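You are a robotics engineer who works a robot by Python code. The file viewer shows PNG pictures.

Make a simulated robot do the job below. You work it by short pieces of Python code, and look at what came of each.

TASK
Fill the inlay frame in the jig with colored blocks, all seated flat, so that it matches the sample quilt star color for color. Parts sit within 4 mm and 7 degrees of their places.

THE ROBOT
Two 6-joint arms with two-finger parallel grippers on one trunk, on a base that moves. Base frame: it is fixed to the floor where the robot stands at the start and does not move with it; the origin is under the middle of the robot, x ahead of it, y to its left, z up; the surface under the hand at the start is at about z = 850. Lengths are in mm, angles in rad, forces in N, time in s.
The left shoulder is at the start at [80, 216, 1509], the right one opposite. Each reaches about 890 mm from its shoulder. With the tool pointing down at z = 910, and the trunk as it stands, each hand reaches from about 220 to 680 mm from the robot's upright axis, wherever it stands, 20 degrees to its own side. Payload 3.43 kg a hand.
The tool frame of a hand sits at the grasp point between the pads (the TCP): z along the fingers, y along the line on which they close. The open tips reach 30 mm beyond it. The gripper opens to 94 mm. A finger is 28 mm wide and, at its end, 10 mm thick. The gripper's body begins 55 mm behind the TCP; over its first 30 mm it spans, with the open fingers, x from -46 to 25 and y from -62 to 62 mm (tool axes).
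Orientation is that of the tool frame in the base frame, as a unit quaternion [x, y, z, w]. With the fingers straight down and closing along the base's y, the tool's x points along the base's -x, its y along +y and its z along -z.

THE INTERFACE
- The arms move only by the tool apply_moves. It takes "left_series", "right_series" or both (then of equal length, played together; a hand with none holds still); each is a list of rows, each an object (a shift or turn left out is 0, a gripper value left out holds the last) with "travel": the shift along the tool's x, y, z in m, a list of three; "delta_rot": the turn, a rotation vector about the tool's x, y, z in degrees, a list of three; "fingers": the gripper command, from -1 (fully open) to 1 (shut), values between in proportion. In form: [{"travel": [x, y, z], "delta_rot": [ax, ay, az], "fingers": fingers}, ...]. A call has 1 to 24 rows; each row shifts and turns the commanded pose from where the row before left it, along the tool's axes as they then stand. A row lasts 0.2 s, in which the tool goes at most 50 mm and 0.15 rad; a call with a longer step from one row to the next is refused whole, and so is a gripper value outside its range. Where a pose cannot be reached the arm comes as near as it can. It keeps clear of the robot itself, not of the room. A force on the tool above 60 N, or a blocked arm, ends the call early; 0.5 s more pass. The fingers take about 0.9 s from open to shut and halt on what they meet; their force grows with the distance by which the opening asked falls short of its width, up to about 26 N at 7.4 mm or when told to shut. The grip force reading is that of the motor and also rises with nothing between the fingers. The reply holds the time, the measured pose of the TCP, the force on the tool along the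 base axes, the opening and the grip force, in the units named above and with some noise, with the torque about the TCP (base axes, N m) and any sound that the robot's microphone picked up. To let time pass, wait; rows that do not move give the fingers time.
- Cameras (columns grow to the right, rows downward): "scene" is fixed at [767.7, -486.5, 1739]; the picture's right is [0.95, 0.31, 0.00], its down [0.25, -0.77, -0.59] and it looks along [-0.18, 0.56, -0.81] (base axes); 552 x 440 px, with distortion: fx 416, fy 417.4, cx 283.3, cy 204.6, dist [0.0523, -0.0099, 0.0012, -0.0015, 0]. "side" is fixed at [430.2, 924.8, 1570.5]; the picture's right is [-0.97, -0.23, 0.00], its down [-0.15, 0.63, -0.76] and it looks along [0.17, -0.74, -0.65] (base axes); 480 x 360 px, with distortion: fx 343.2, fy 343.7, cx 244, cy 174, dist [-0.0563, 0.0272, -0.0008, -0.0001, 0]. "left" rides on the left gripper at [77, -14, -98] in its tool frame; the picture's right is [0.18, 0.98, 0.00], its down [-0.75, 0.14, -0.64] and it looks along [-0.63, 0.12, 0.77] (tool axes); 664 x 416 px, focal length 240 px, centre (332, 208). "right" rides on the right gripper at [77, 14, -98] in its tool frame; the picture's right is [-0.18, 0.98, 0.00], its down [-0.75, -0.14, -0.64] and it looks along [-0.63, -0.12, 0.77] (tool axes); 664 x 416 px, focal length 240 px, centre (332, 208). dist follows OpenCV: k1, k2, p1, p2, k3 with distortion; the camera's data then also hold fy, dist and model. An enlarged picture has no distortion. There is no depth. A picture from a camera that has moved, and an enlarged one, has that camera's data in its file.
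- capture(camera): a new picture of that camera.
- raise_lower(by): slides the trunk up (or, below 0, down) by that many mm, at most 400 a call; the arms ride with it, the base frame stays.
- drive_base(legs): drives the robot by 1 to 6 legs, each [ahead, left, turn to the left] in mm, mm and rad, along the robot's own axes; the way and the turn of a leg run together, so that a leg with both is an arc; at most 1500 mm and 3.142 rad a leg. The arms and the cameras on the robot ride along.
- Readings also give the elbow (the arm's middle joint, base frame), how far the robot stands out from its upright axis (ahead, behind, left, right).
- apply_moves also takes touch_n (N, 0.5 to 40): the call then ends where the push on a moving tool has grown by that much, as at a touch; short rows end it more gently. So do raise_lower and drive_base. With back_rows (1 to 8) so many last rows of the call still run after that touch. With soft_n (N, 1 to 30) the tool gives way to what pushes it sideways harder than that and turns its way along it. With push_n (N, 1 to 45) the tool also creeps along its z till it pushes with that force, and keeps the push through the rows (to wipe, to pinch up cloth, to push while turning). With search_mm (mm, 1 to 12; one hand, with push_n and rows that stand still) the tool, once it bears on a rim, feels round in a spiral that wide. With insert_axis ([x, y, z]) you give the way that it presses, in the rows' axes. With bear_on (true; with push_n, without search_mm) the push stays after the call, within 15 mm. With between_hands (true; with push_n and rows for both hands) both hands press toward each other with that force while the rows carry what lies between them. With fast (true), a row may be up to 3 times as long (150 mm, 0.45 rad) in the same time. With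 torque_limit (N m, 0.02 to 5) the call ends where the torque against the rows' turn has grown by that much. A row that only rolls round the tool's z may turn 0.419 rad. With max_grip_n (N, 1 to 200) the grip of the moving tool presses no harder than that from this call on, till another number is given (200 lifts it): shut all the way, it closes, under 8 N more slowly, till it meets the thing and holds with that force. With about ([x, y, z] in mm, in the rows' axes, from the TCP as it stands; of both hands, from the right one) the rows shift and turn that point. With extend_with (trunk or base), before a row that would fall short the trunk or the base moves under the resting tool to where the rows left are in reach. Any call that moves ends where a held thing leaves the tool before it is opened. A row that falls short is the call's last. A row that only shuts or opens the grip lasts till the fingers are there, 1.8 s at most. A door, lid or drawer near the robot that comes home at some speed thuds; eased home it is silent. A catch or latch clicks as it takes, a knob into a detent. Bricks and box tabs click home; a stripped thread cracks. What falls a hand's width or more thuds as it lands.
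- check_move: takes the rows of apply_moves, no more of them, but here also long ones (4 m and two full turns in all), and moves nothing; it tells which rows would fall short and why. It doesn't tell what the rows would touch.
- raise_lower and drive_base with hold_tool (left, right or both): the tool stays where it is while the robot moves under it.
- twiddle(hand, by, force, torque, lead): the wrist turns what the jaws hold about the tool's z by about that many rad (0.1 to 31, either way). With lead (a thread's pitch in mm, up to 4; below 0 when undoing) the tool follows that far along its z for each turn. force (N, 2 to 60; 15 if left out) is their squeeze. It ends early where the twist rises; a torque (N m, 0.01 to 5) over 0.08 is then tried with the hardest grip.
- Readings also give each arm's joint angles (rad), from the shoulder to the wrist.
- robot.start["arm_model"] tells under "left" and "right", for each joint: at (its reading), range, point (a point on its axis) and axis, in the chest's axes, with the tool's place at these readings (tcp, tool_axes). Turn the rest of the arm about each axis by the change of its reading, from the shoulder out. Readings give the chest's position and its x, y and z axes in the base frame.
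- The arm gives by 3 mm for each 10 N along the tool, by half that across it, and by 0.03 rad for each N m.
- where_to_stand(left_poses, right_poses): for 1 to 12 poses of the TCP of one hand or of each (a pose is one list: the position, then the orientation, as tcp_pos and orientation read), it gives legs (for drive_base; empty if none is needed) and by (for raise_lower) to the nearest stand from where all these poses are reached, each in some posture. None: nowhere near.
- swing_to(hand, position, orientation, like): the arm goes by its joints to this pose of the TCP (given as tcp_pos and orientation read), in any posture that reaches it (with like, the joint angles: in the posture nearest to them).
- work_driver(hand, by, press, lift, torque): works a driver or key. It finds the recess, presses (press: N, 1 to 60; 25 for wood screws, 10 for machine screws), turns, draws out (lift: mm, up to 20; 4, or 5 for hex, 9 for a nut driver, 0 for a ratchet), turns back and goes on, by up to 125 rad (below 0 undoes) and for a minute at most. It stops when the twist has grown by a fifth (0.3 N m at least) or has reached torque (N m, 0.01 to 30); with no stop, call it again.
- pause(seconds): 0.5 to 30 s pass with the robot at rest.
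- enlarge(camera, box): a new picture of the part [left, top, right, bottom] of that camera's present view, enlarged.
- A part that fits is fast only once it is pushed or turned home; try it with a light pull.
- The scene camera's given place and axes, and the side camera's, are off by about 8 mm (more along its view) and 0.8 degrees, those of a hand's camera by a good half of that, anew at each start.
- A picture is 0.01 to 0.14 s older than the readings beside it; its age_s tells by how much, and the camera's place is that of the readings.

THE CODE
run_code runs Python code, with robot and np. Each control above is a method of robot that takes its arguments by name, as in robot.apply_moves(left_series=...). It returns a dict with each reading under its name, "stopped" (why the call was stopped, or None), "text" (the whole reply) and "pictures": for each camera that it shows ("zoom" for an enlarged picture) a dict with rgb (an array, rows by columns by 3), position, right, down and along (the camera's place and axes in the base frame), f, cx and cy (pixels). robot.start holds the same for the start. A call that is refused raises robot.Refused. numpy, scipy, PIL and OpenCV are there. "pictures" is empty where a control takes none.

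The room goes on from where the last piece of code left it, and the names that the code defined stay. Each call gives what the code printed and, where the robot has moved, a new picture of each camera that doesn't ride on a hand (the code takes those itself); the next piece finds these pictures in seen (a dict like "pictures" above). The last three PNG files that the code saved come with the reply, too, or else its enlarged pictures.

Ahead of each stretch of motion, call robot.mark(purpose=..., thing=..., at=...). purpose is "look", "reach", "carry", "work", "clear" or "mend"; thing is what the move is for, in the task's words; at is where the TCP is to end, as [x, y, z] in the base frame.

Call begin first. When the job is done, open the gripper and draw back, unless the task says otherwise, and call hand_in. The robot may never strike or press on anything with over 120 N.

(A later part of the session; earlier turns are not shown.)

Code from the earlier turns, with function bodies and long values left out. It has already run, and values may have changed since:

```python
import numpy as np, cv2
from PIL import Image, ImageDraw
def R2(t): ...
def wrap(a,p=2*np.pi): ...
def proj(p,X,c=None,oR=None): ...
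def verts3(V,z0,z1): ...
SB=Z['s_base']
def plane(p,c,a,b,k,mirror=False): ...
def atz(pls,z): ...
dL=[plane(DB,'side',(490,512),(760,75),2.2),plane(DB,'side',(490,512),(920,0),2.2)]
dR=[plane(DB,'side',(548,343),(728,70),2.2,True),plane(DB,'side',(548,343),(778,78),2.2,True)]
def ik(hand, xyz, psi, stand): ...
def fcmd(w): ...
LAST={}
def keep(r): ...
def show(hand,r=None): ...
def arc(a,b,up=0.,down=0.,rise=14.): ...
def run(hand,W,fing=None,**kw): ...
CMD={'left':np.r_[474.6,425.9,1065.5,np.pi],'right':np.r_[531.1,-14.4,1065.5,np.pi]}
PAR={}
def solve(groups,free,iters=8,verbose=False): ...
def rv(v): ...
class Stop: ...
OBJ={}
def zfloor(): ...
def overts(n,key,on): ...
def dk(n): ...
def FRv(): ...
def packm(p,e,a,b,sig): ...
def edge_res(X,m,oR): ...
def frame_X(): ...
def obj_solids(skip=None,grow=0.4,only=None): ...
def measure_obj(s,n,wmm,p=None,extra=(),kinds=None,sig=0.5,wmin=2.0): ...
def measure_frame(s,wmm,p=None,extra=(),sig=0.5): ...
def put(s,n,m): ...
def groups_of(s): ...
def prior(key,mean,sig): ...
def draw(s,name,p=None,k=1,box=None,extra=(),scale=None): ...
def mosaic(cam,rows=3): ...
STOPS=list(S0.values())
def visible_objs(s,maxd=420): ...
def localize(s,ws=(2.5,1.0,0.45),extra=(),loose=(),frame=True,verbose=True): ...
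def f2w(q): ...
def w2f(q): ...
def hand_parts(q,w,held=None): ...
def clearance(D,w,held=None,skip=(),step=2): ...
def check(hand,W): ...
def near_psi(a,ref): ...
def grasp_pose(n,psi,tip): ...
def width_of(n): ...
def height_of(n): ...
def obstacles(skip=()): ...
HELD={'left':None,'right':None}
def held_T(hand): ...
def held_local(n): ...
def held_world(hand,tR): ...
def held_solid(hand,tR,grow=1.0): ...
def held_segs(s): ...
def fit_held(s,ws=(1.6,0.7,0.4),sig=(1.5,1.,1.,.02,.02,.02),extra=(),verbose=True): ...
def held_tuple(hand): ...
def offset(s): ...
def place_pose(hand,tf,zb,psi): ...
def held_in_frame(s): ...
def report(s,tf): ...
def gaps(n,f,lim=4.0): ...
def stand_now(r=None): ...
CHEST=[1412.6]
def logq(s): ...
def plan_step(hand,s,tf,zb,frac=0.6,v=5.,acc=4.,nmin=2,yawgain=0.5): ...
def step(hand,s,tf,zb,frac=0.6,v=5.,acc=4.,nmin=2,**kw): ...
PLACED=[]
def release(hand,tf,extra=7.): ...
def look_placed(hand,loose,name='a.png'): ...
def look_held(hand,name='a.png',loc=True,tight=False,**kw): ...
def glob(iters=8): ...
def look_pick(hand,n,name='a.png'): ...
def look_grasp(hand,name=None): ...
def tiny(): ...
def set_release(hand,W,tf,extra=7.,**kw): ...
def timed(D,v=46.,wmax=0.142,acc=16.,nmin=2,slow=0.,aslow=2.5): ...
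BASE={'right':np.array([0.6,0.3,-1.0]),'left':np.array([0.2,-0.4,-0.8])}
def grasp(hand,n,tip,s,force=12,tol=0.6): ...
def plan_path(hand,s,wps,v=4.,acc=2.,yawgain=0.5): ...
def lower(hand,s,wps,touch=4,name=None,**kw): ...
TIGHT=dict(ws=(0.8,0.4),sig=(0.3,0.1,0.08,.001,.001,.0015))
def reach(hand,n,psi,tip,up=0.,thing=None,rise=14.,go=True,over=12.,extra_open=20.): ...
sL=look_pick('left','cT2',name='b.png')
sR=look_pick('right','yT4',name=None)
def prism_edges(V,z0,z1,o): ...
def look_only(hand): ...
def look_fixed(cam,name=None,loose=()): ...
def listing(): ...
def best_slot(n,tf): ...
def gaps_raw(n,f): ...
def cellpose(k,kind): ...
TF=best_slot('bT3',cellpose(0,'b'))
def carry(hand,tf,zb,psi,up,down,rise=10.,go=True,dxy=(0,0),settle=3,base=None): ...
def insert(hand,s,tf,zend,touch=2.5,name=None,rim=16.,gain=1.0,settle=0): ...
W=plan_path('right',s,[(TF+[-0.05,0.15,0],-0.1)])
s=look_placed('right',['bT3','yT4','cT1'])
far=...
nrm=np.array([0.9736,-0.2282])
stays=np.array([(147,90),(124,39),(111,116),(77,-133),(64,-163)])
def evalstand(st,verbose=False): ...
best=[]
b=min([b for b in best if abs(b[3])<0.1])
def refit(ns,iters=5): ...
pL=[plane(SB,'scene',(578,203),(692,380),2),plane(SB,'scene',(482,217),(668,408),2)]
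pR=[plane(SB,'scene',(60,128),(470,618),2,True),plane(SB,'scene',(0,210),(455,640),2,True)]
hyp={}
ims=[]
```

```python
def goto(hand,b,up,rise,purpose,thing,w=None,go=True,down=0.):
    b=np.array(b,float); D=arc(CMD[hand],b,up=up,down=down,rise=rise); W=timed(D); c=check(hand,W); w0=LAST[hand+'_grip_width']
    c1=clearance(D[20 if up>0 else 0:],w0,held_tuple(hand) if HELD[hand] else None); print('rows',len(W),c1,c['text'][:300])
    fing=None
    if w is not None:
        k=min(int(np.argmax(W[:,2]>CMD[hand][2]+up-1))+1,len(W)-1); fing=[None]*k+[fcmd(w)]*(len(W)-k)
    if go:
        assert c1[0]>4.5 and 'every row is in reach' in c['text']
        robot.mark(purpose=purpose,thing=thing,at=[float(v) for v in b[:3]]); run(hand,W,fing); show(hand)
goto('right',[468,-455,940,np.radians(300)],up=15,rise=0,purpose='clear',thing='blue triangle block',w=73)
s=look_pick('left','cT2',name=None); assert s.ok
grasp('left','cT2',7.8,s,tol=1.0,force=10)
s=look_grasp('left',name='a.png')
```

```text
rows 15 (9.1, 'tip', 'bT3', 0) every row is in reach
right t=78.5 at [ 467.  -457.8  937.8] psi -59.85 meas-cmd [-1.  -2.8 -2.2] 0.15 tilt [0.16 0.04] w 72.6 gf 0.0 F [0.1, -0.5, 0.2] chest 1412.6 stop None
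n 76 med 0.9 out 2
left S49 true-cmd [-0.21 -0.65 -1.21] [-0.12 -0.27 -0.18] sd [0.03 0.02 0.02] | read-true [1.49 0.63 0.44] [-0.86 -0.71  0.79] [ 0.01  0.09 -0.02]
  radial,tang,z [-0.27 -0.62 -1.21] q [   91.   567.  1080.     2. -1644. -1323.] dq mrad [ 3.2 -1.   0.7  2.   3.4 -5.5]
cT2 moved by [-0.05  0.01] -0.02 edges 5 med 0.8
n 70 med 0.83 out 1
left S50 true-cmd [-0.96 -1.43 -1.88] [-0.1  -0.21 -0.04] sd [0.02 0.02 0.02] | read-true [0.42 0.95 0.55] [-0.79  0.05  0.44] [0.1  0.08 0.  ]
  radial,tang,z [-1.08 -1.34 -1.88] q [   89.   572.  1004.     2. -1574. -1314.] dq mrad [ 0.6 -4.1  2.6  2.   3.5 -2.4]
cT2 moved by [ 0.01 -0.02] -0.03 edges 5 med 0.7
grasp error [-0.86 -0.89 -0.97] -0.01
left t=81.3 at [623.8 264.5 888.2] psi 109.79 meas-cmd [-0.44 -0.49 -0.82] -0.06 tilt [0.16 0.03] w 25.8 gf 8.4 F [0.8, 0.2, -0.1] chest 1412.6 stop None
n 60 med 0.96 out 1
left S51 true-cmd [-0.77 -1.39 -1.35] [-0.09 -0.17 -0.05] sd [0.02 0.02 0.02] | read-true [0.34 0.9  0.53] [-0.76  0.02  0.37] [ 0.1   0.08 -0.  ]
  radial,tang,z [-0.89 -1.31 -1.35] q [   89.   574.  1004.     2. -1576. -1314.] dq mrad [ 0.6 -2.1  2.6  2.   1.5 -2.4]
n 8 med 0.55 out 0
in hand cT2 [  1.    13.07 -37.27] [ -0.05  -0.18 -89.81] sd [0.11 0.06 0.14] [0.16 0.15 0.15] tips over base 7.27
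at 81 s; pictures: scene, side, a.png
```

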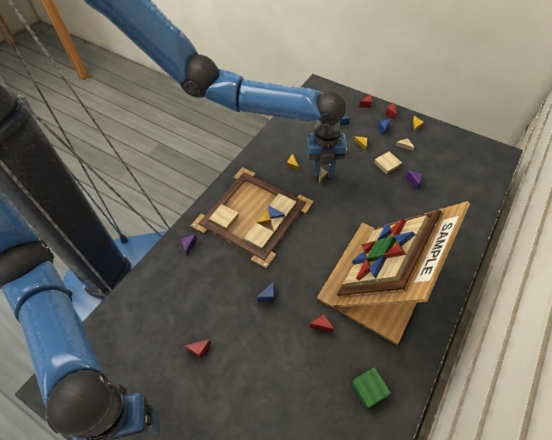

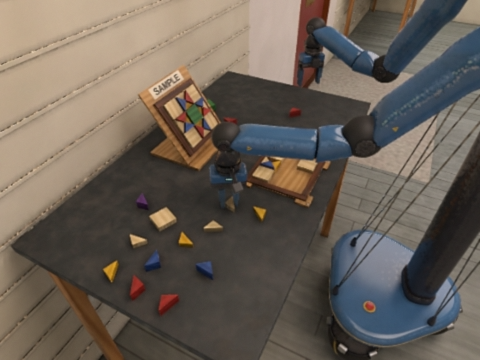

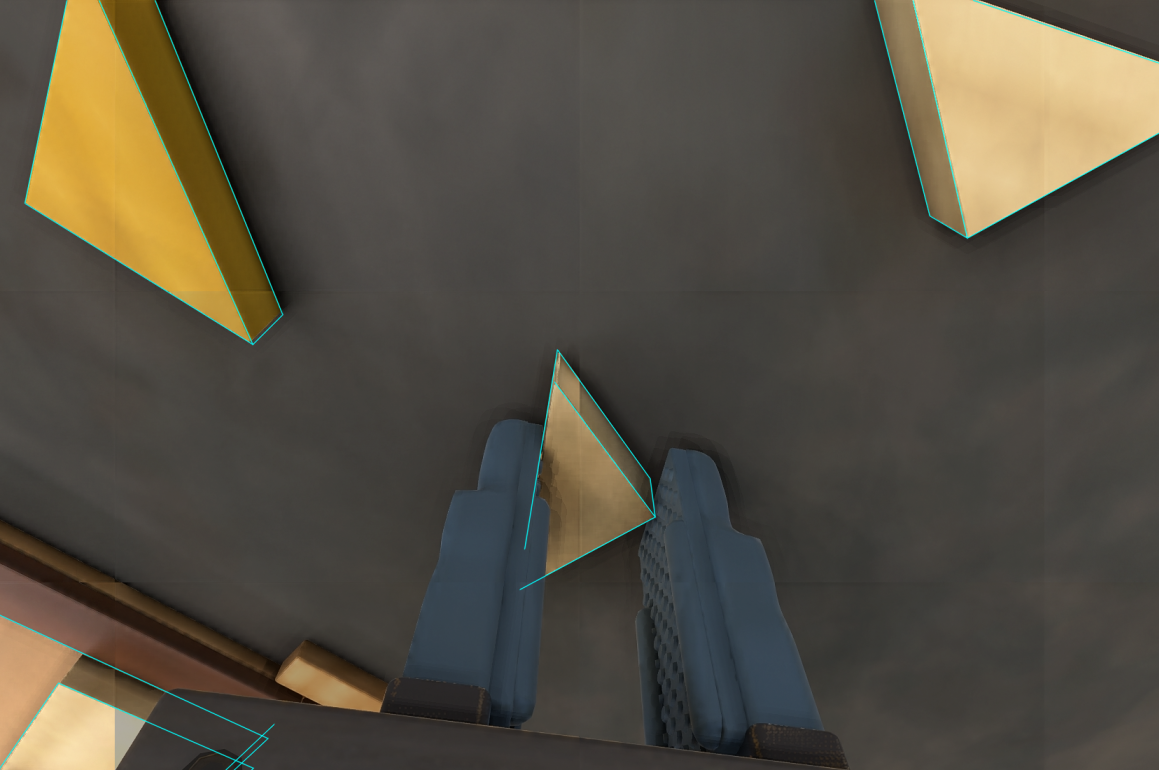

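```python
def lower(hand,s,wps,touch=4,name=None,settle=2,**kw):
    W=plan_path(hand,s,wps,**kw); r=run(hand,np.vstack([W]+[W[-1:]]*settle),**({'touch_n':touch} if touch else {})); show(hand)
    s=look_held(hand,name=name,**TIGHT); s.err=report(s,TF); s.stopped=r['stopped']
    if name is None: tiny()
    return s
BASE['left']=np.array([-0.3,-0.7,-1.0])
TF=np.array([-81.15,0.45,0.])
W=carry('left',TF,19,np.radians(76.8),up=18,down=9,rise=14,dxy=(1.0,0))
s=look_held('left',**TIGHT); report(s,TF)
```

```text
rows 12 psi [109.85  76.56] clear arc (13.5, 'held', 'cS3', 199) end (4.5, 'held', 'cS3', 19) ztop 932.0 | every row is in reach
left t=84.4 at [419.5  93.5 912.9] psi 76.60 meas-cmd [-0.2  -1.28 -0.8 ] 0.05 tilt [0.2 0.3] w 25.8 gf 9.3 F [0.0, -0.3, 0.1] chest 1412.6 stop None
n 8 med 1.11 out 0
in hand cT2 [  0.98  13.11 -37.26] [ -0.07  -0.2  -89.81] sd [0.07 0.04 0.08] [0.06 0.06 0.08] tips over base 7.26
n 62 med 0.7 out 2
left S52 true-cmd [ 0.05 -0.74 -0.74] [ 0.24 -0.03  0.12] sd [0.04 0.08 0.07] | read-true [-0.26 -0.53 -0.07] [-0.38 -0.45  0.18] [ 0.01 -0.05 -0.04]
held at [-79.85   0.61] err [1.3  0.16 0.11] base over floor 19.29 corners [19.31 19.49 19.09]
gaps {'near': 1.49, 'cS3': 1.67}
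  radial,tang,z [ 0.3  -0.68 -0.74] q [ -347.    31.  1866.    -5. -1897. -1459.] dq mrad [-1.7 -0.8 -0.2 -5.   1.   0.1]
at 84 s; pictures: scene, side, a.png
```

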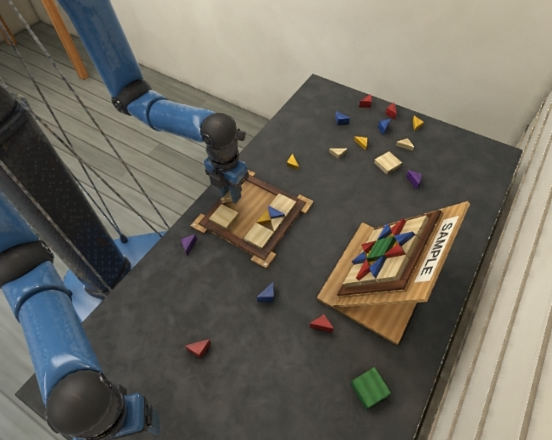

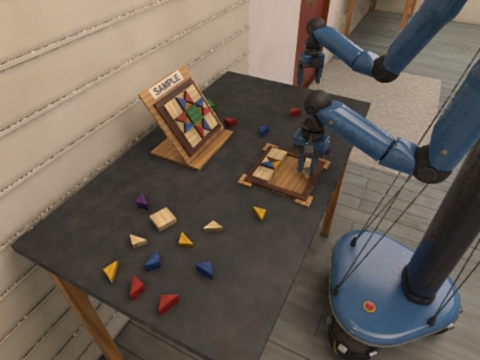

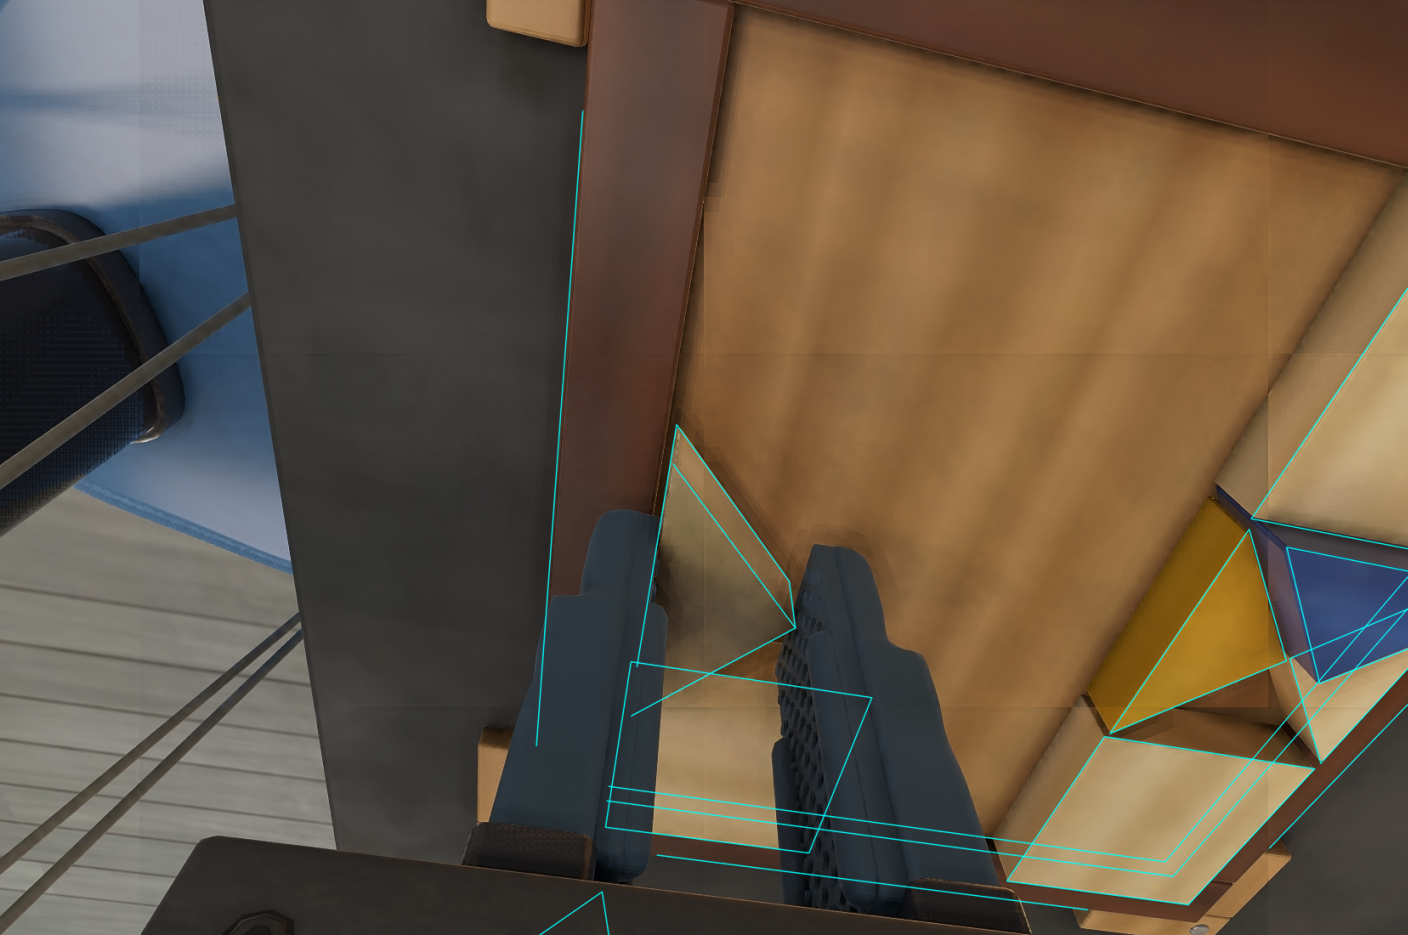

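```python
def frame_edges(F,o):
    E=[]
    for k in range(4):
        a=F[2]+k*np.pi/2; n=np.array([np.cos(a),np.sin(a)])
        d=o-np.r_[F[:2]+n*F[3],F[6]]; c=(d[:2]@n)/np.linalg.norm(d)
        if c>0.0: E.append((k,'it'))
        elif c<-0.1: E+= [(k,'it'),(k,'ib')]
        else: E.append((k,'ib'))
        d=o-np.r_[F[:2]+n*F[4],F[6]]; c=(d[:2]@n)/np.linalg.norm(d)
        if c<-0.02: E.append((k,'ot'))
    return E
localize(s,ws=(0.7,0.4),extra=[held_solid('left',s.tool())]); report(s,TF)
s=lower('left',s,[(TF+[1.0,0,0],4.5),(TF+[0.15,0,0],0.5)])
```

```text
n 64 med 0.52 out 1
left S52 true-cmd [ 0.09 -0.47 -0.61] [0.2  0.01 0.06] sd [0.04 0.05 0.06] | read-true [-0.29 -0.81 -0.2 ] [-0.41 -0.73  0.05] [ 0.05 -0.1   0.03]
held at [-79.9    0.86] err [1.25 0.41 0.05] base over floor 19.42 corners [19.43 19.6  19.24]
gaps {'near': 1.48, 'cS3': 1.93}
  radial,tang,z [ 0.25 -0.41 -0.61] q [ -347.    31.  1866.    -5. -1897. -1459.] dq mrad [-1.7 -0.8 -0.2 -5.   1.   0.1]
path [ -1.17  -0.15 -18.92] 0.0 7
left t=86.4 at [419.   94.4 893.8] psi 76.60 meas-cmd [ 0.46 -0.23 -0.98] 0.05 tilt [0.2 0.3] w 25.8 gf 8.9 F [0.0, -0.2, -0.1] chest 1412.6 stop None
n 8 med 0.41 out 0
in hand cT2 [  0.99  13.1  -37.24] [ -0.08  -0.21 -89.82] sd [0.07 0.04 0.08] [0.06 0.06 0.07] tips over base 7.24
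n 66 med 1.02 out 0
left S53 true-cmd [ 0.38 -0.74 -0.33] [0.19 0.01 0.06] sd [0.03 0.04 0.06] | read-true [ 0.09  0.52 -0.65] [-0.56 -1.04 -0.58] [ 0.04 -0.15  0.08]
held at [-80.65   0.25] err [ 0.5  -0.2   0.05] base over floor 0.79 corners [0.8  0.97 0.61]
gaps {'near': 0.73, 'cS3': 1.32}
  radial,tang,z [ 0.61 -0.57 -0.33] q [ -349.    21.  1819.    -5. -1838. -1457.] dq mrad [-2.2  1.4 -1.1 -5.   1.7  0.6]
at 86 s; pictures: scene, side, z.png
```

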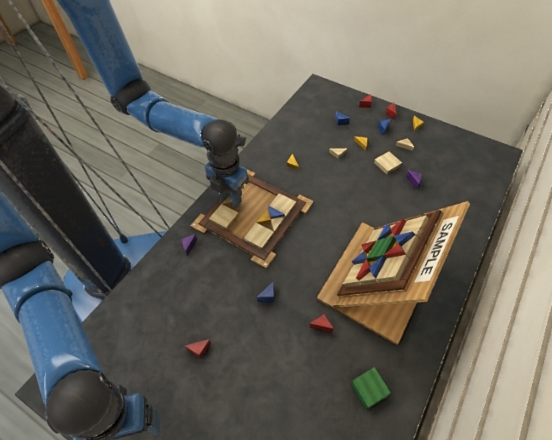

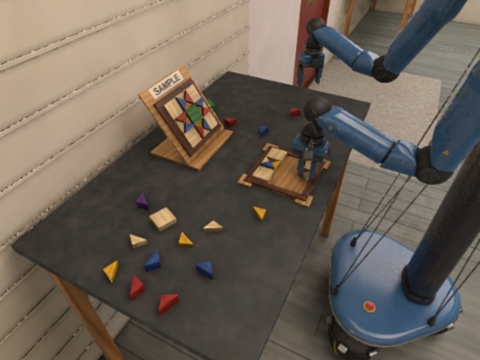

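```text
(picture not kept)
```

```python
def final_rows(hand,s,tf,zb=-0.1):
    a=plan_path(hand,s,[(tf,max(zb,held_in_frame(s)[1]-0.2))])[-1]; b=a.copy(); b[2]=CMD[hand][2]+zb-held_in_frame(s)[1]
    return [a,b] if np.linalg.norm((a-CMD[hand])[:2])>0.25 else [b]
def look_placed(hand,loose,name='a.png'):
    s=Stop(hand,mosaic(hand)); localize(s,ws=(2.0,0.8,0.4),loose=loose); STOPS.append(s); logq(s)
    for n in loose:
        f=w2f(PAR[OBJ[n][0]]); k=(n,)+OBJ[n]; m=s.meas.get(k); r=edge_res(verts3(*overts(*k)),m,s.oR())
        print(n,'at',f[:2],round(np.degrees(wrap(f[2],np.pi/2)),2),gaps(n,f),'edges',len(r)//2,np.median(np.abs(r)).round(2))
    if name: draw(s,name,box=[600,150,2056,1050],scale=0.7)
    return s
assert set_release('left',final_rows('left',s,TF+[-0.05,0,0]),TF)
s=look_placed('left',['cT2'],name='b.png')
W=reach('left','yT1',np.radians(127.7),10.7,up=15,rise=14)
s=look_pick('left','yT1',name=None); assert s.ok
grasp('left','yT1',10.7,s,tol=0.6,force=10)
s=look_grasp('left',name='a.png')
```

```text
path [-0.49  0.33 -0.2 ] 0.0 2
left t=86.9 at [419.2  93.3 893.7] psi 76.68 meas-cmd [ 1.16 -1.65 -0.19] 0.12 tilt [0.27 0.21] w 25.8 gf 8.3 F [0.9, -0.1, 0.8] chest 1412.6 stop None
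left t=88.2 at [418.8  93.6 892.3] psi 76.68 meas-cmd [ 0.76 -1.35 -1.59] 0.12 tilt [0.2 0.3] w 35.7 gf 0.1 F [0.1, 0.4, -0.5] chest 1412.6 stop None
n 80 med 1.11 out 6
left S54 true-cmd [ 0.58 -0.89 -0.51] [ 0.17 -0.05  0.23] sd [0.03 0.04 0.06] | read-true [ 0.17 -0.46 -1.08] [-0.15 -1.11 -0.04] [ 0.01 -0.12 -0.11]
  radial,tang,z [ 0.85 -0.64 -0.51] q [ -347.    17.  1819.    -5. -1836. -1457.] dq mrad [-0.6 -0.6 -0.5 -5.   1.1  1. ]
cT2 at [-80.79   0.01] 0.13 {'near': 0.55, 'cS3': 1.08} edges 5 1.01
rows 11 psi [ 76.56 127.74] clear (9.1, 'tip', 'cT2', 0) (6.8, 'tip', 'cT2', 0) at grasp (58.2, 'fing', 'lip1', 0) ztop 920.0 | every row is in reach
left t=90.8 at [526.  276.  908.1] psi 127.79 meas-cmd [ 0.14 -0.37 -1.22] 0.05 tilt [0. 0.] w 45.7 gf 0.0 F [-0.2, -0.2, -0.1] chest 1412.6 stop None
n 88 med 0.93 out 0
left S55 true-cmd [-0.44 -0.44 -1.26] [-0.01 -0.09  0.08] sd [0.04 0.05 0.03] | read-true [0.58 0.07 0.04] [-0.62  0.8   0.47] [ 0.04  0.04 -0.07]
  radial,tang,z [-0.5  -0.37 -1.26] q [  136.   271.  1543.     0. -1813. -1047.] dq mrad [ 3.3  0.1 -1.2  0.   2.1 -3.2]
yT1 moved by [ 0.02 -0.01] 0.25 edges 6 med 0.8
n 74 med 1.09 out 1
left S56 true-cmd [ 0.47 -0.57 -1.24] [-0.04 -0.02 -0.21] sd [0.05 0.05 0.03] | read-true [0.54 0.59 0.09] [-0.59  0.96 -0.06] [ 0.02 -0.01  0.08]
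  radial,tang,z [ 0.4  -0.63 -1.24] q [  134.   269.  1492.     0. -1761. -1045.] dq mrad [ 1.7  2.8 -4.9  0.   2.1 -5.9]
yT1 moved by [0.04 0.04] 0.02 edges 6 med 0.85
grasp error [ 0.81 -0.04 -0.11] -0.23
left t=93.9 at [527.2 276.6 891. ] psi 128.20 meas-cmd [ 1.21  0.42 -1.15] 0.21 tilt [-0.05 -0.1 ] w 25.9 gf 9.6 F [0.7, 0.5, -0.6] chest 1412.6 stop None
n 60 med 1.22 out 0
left S57 true-cmd [ 0.62 -0.23 -1.25] [-0.02  0.06  0.18] sd [0.05 0.05 0.03] | read-true [0.59 0.65 0.1 ] [-1.53  0.1   0.5 ] [ 0.05  0.1  -0.02]
  radial,tang,z [ 0.59 -0.31 -1.25] q [  134.   271.  1489.     0. -1761. -1040.] dq mrad [ 1.7  4.8 -7.9  0.   2.1 -0.9]
n 10 med 0.53 out 0
in hand yT1 [  0.24 -12.77 -40.6 ] [ 0.03  0.03 89.67] sd [0.1  0.06 0.14] [0.15 0.15 0.15] tips over base 10.6
at 94 s; pictures: scene, side, b.png, a.png
```

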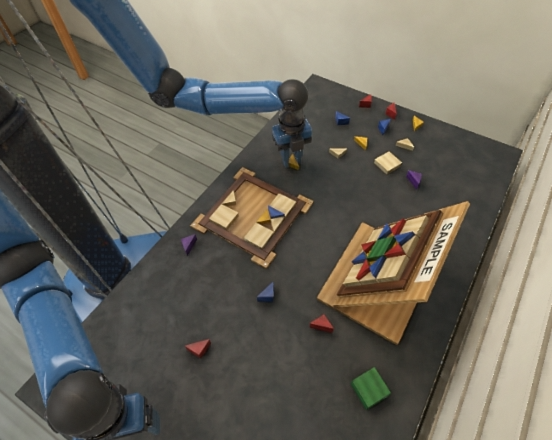

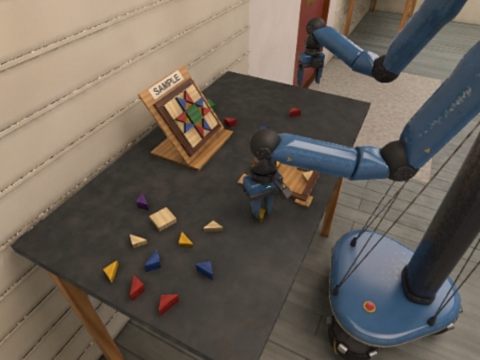

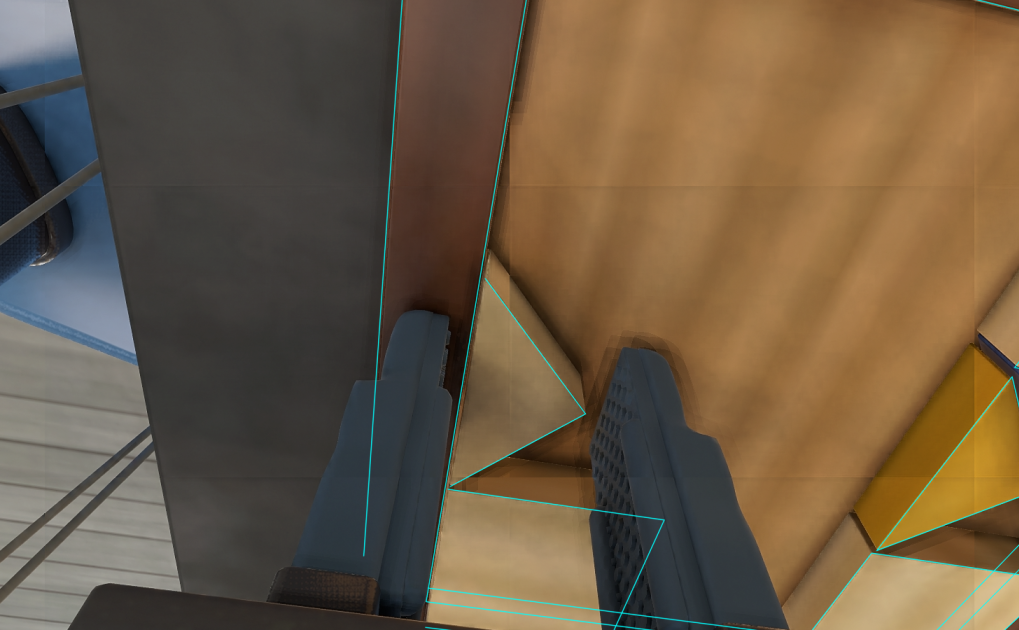

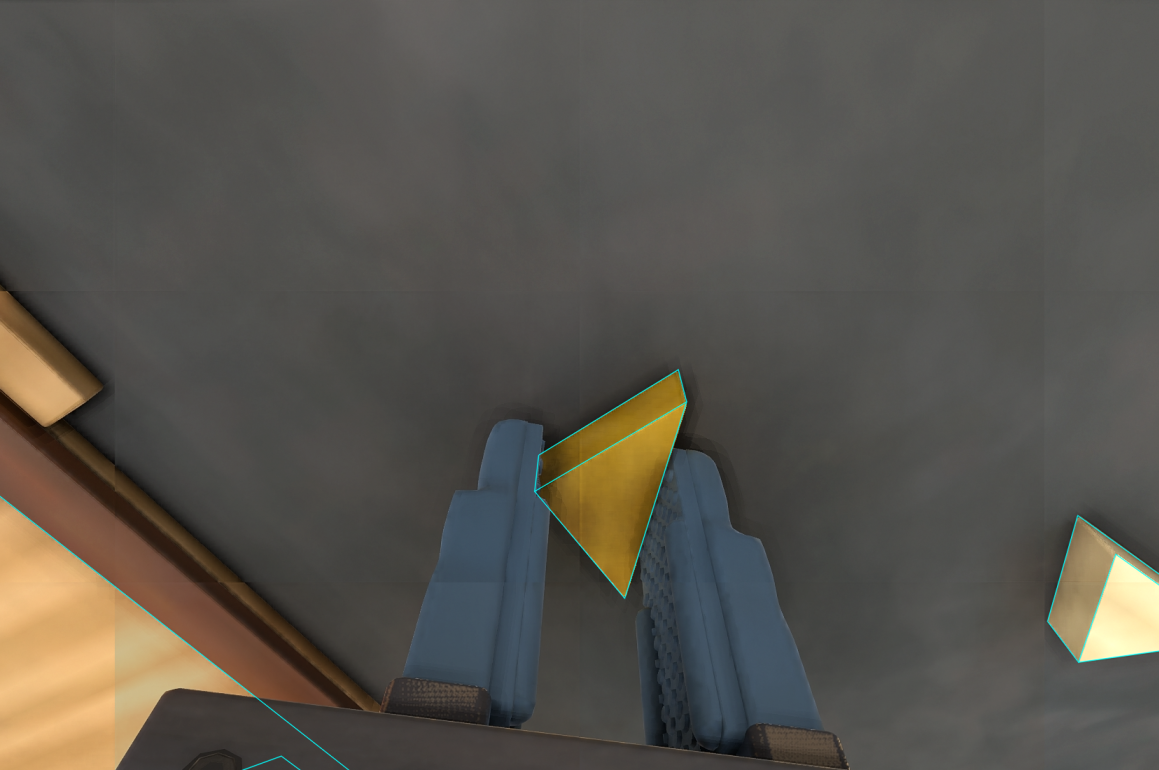

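```python
look_fixed('scene'); refit(PLACED); listing()
TF=np.array([-26.95,0.75,np.pi])
W=carry('left',TF,19,np.radians(76.8),up=18,down=9,rise=14,dxy=(0.5,0),base=np.array([0.2,-0.6,-0.6]))
s=look_held('left',**TIGHT); report(s,TF)
```

```text
cS3 [-54.35 -53.5 ] 0.28 {'near': 0.32, 'right': 1.17, 'cT2': 1.07}
cS4 [ 54.46 -54.46] -0.08 {'far': 0.3, 'right': 0.3, 'cT1': 2.1, 'yT4': 1.17}
cS1 [54.62 54.17] -0.2 {'far': 0.08, 'left': 0.54, 'cT1': 1.22, 'bT3': 0.29, 'yT4': 2.24}
cT1 [81.04  0.23] 0.43 {'far': 0.17, 'cS1': 1.22, 'bT3': 0.64, 'yT4': 0.82, 'cS4': 2.1}
yT4 [28.51 -0.62] -0.09 {'cT1': 0.82, 'cS1': 2.24, 'bT3': 1.13, 'cS4': 1.17}
bT3 [54.59 27.15] -0.47 {'far': 0.77, 'cT1': 0.64, 'cS1': 0.29, 'yT4': 1.13}
cT2 [-80.95   0.08] 0.23 {'near': 0.34, 'cS3': 1.07}
rows 13 psi [127.99  77.08] clear arc (13.0, 'held', 'cT2', 199) end (4.0, 'held', 'cT2', 19) ztop 935.0 | every row is in reach
left t=97.2 at [446.3  87.8 916.1] psi 77.34 meas-cmd [-0.26 -1.49 -0.54] 0.26 tilt [-0.16  0.02] w 25.8 gf 9.0 F [0.4, -0.1, -0.3] chest 1412.6 stop None
n 10 med 0.93 out 0
in hand yT1 [  0.4  -12.88 -40.64] [ 0.03  0.04 89.71] sd [0.07 0.04 0.08] [0.06 0.06 0.07] tips over base 10.64
n 84 med 0.69 out 3
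left S58 true-cmd [-0.06 -0.43 -0.58] [0.06 0.25 0.36] sd [0.04 0.04 0.04] | read-true [-0.21 -1.05  0.05] [-0.57 -0.57 -0.21] [-0.01 -0.03 -0.08]
held at [-26.81   1.1 ] err [0.14 0.35 0.39] base over floor 18.93 corners [19.06 18.94 18.91]
gaps {'cT2': 1.98, 'cS3': 2.18}
  radial,tang,z [ 0.09 -0.43 -0.58] q [ -333.   108.  1784.     0. -1895. -1459.] dq mrad [ 2.1  1.5 -2.2  0.  -2.3  1.2]
at 97 s; pictures: scene, side, a.png
```

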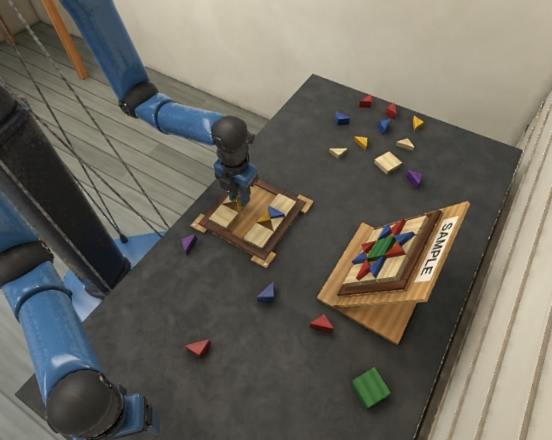

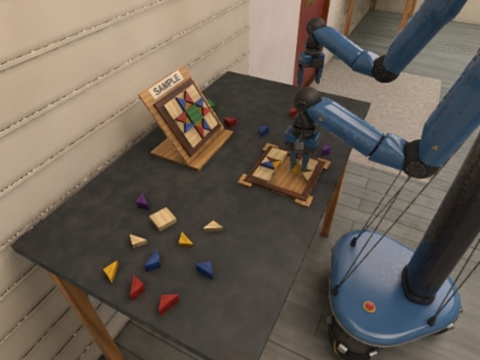

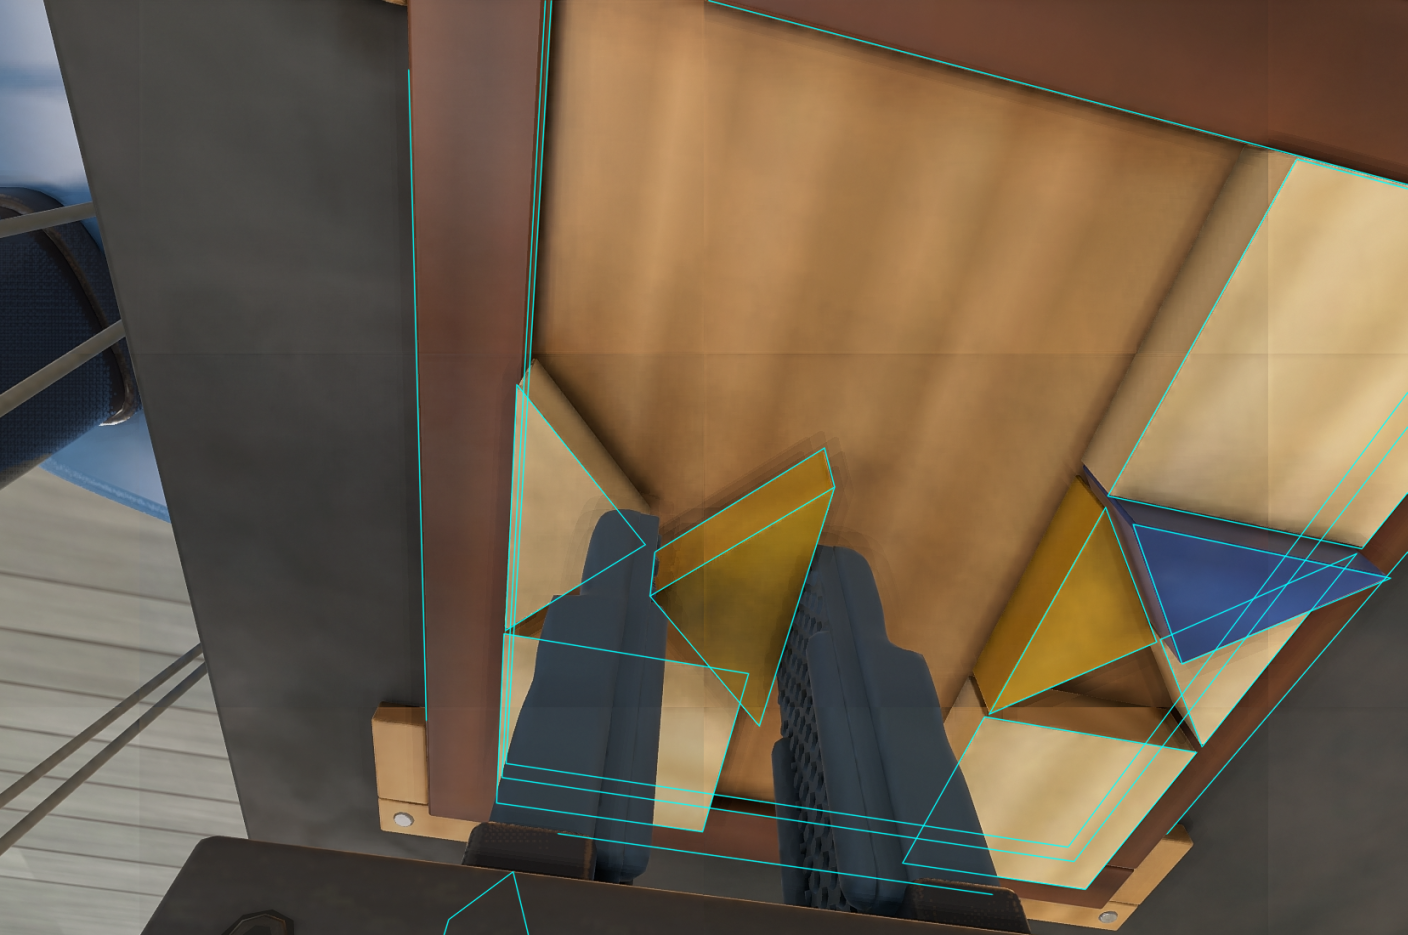

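```python
TF=np.array([-26.95,0.9,np.pi])
s=lower('left',s,[(TF,14),(TF,6.3)],settle=3,touch=3)
```

```text
path [ -0.18  -0.13 -12.63] -0.14 6
left t=99.2 at [446.1  88.6 904.8] psi 76.93 meas-cmd [-0.29 -0.56  0.79] -0.01 tilt [-0.16  0.02] w 25.8 gf 9.2 F [-0.4, 0.6, -0.1] chest 1412.6 stop None
n 10 med 0.86 out 0
in hand yT1 [  0.27 -12.8  -40.64] [ 0.03  0.04 89.7 ] sd [0.06 0.04 0.08] [0.06 0.06 0.07] tips over base 10.64
n 80 med 0.91 out 4
left S59 true-cmd [-0.09 -0.02  0.28] [0.1  0.29 0.01] sd [0.03 0.04 0.04] | read-true [-0.2  -0.54  0.51] [-0.99 -0.52 -0.98] [ 0.12 -0.03 -0.08]
held at [-27.18   1.1 ] err [-0.23  0.2  -0.1 ] base over floor 7.15 corners [7.3  7.16 7.15]
gaps {'cT2': 1.89, 'cS3': 1.84}
  radial,tang,z [-0.07 -0.05  0.28] q [ -332.   101.  1754.     0. -1861. -1468.] dq mrad [ 3.6  1.3 -0.4  0.  -6.9 -5.8]
at 99 s; pictures: scene, side, z.png
```

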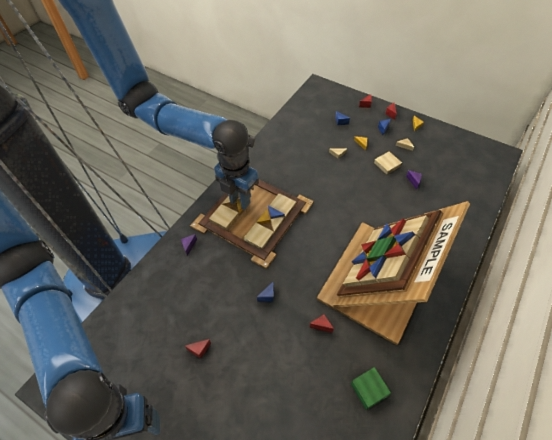

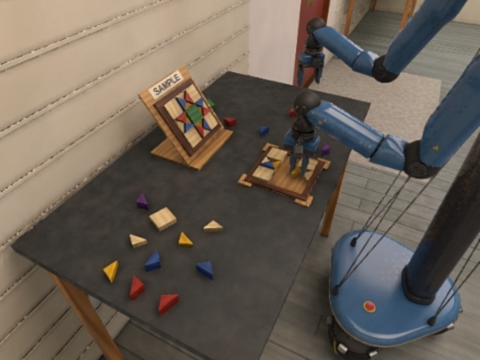

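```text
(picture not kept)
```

```python
f,_,_=held_in_frame(s)
release('left',f,extra=8)
s=look_placed('left',['yT1'])
```

```text
left t=100.0 at [446.3  88.5 904.5] psi 76.93 meas-cmd [-0.09 -0.66  0.49] -0.01 tilt [-0.16  0.02] w 33.8 gf 0.2 F [-0.2, -0.1, -0.6] chest 1412.6 stop None
n 90 med 0.9 out 3
left S60 true-cmd [ 0.12 -0.13  0.  ] [0.11 0.3  0.02] sd [0.03 0.04 0.04] | read-true [-0.2  -0.53  0.49] [-1.   -0.5  -1.01] [ 0.12 -0.04 -0.09]
  radial,tang,z [ 0.15 -0.08  0.  ] q [ -332.   103.  1752.     0. -1861. -1468.] dq mrad [ 3.6  3.3 -2.4  0.  -6.9 -5.8]
yT1 at [-26.94   1.08] 0.29 {'cT2': 1.91, 'cS3': 2.04} edges 6 0.85
at 100 s; pictures: scene, side, a.png
```

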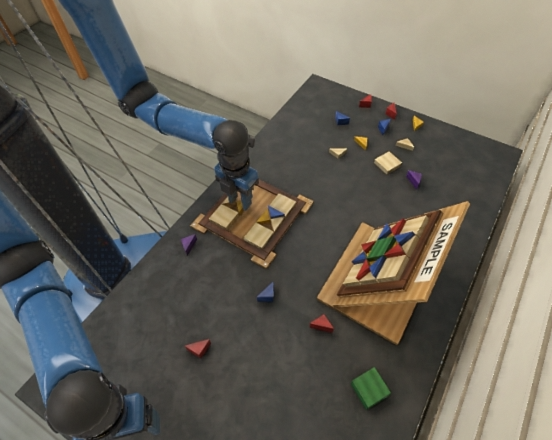

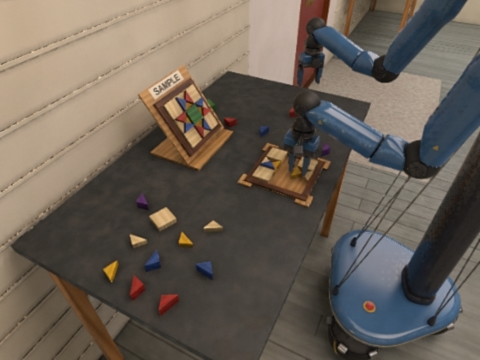

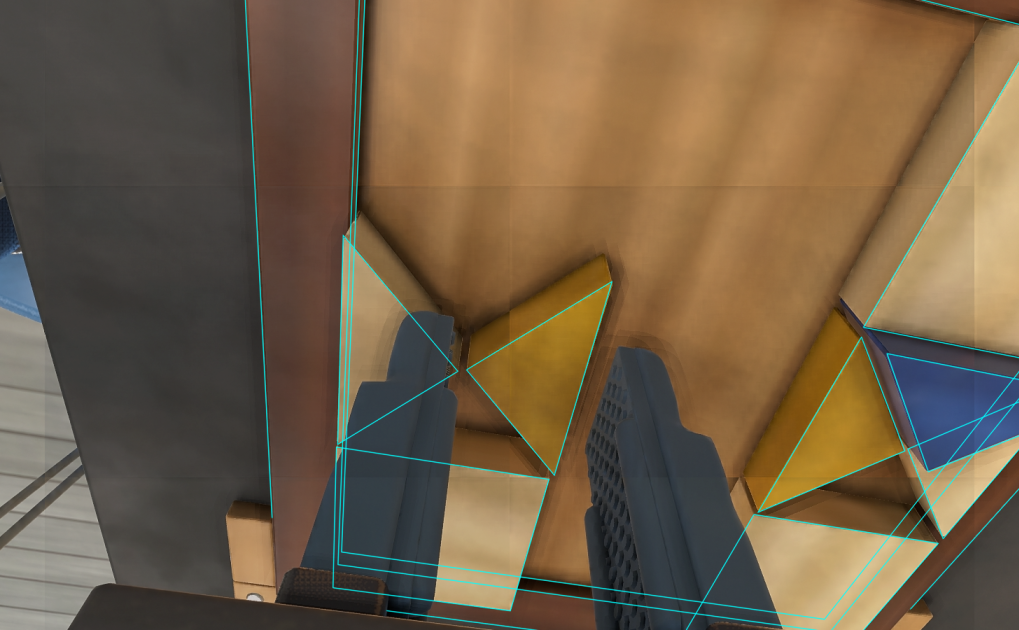

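```python
b=CMD['left'].copy(); b[2]=934
robot.mark(purpose='clear',thing='yellow triangle block',at=[float(v) for v in b[:3]])
run('left',timed(np.linspace(CMD['left'],b,20))); show('left')
hd_=np.radians(4.5); leg=R2(-hd_/2)@np.array([210.,188.])
st0=np.array(LAST['robot x, y, heading'])
robot.mark(purpose='reach',thing='cream square block',at=[787.,361.,888.])
r=keep(robot.drive_base(legs=[[float(leg[0]),float(leg[1]),float(hd_)]]))
print(r['text'])
```

```text
left t=101.0 at [445.7  89.  934.5] psi 76.93 meas-cmd [-0.69 -0.16  0.5 ] -0.01 tilt [-0.16  0.02] w 33.8 gf 0.1 F [-0.8, 0.0, -0.2] chest 1412.6 stop None
t: 104.0
left_tcp_pos: [649.5, 312.2, 932.4]
left_orientation: [0.758, 0.652, 0.001, 0.0]
left_contact_force: [0.1, 0.2, 0.3]
left_moment: [0.02, -0.02, -0.02]
left_grip_width: 33.8
left_gripper_force: 0.1
left_joint angles: [-0.333, 0.113, 0.0, 1.833, -0.003, -1.946, -1.466]
left_elbow: [352.1, 390.7, 1056.6]
right_tcp_pos: [712.3, -229.5, 937.3]
right_orientation: [0.885, -0.466, 0.001, 0.0]
right_contact_force: [0.2, 0.3, -0.2]
right_moment: [0.0, 0.0, 0.03]
right_grip_width: 72.6
right_gripper_force: 0.1
right_joint angles: [0.555, 0.3, 0.0, 1.599, 0.0, -1.892, -2.651]
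right_elbow: [435.6, -83.6, 1075.9]
trunk travel left (down, up): [-744.0, 96.0]
robot x, y, heading: [210.2, 187.0, 0.077]
stands out: [522.0, 389.0, 351.0, 555.0]
chest position: [210.8, 189.7, 1412.3]
chest axes: [[0.997, 0.0768, -0.0008], [-0.0768, 0.997, -0.0005], [0.0007, 0.0005, 1.0]]
at 104 s; pictures: scene, side
```

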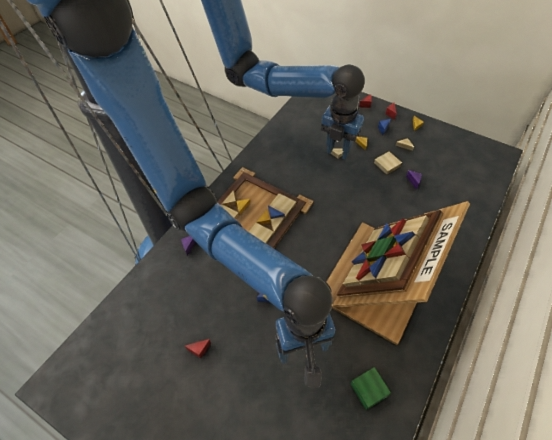

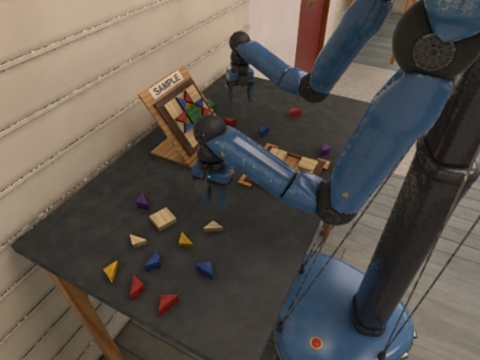

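```python
CHEST[0]=1412.3
OLD={h_:CMD[h_].copy() for h_ in CMD}
for hd in CMD:
    c=CMD[hd]; CMD[hd]=np.r_[R2(0.0772)@c[:2]+[210.5,188.5],c[2]-0.3,c[3]+0.0772]; show(hd)
    x=Stop(hd,mosaic(hd)); localize(x); logq(x); STOPS.append(x); globals()['x'+hd]=x
draw(xright,'a.png',scale=0.5); draw(xleft,'b.png',scale=0.5)
st=stand_now()
for hd in far:
    for n,tip in far[hd]: print(n,round(ik(hd,grasp_pose(n,0,tip),0,st)[1]),end='; ')
```

```text
left t=104.0 at [649.5 312.2 932.4] psi 81.40 meas-cmd [ 0.82  0.38 -1.3 ] 0.04 tilt [0.09 0.07] w 33.8 gf 0.1 F [0.1, 0.2, 0.3] chest 1412.3 stop None
n 38 med 0.85 out 0
left S61 true-cmd [ 0.13 -0.34 -0.87] [ 0.04 -0.1  -0.03] sd [0.05 0.08 0.14] | read-true [ 0.69  0.72 -0.43] [ 0.04  0.87 -0.77] [ 0.06  0.03 -0.06]
  radial,tang,z [ 0.21 -0.3  -0.87] q [ -333.   113.  1833.    -3. -1946. -1466.] dq mrad [-5.2 -3.6  3.6 -3.  -0.   4.8]
right t=104.0 at [ 712.3 -229.5  937.3] psi -55.54 meas-cmd [ 0.1  -0.45 -2.4 ] 0.04 tilt [ 0.1  -0.05] w 72.6 gf 0.1 F [0.2, 0.3, -0.2] chest 1412.3 stop None
n 30 med 0.63 out 0
right S62 true-cmd [ 0.38 -0.4  -1.23] [-0.08 -0.14  0.06] sd [0.11 0.06 0.06] | read-true [-0.28 -0.04 -1.17] [-1.23  0.01 -0.55] [-0.05 -0.06  0.03]
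  radial,tang,z [ 0.52 -0.19 -1.23] q [  555.   300.  1599.     0. -1892. -2651.] dq mrad [ 6.1 -2.8  3.3  0.   6.6 -7.5]
cS2 606; cT3 493; cT4 637; yT2 534; yT3 669; bT1 469; bT2 571; rT1 543; rT2 596; gS1 669; bT4 440; rT3 541; rT4 451;
at 104 s; pictures: a.png, b.png
```

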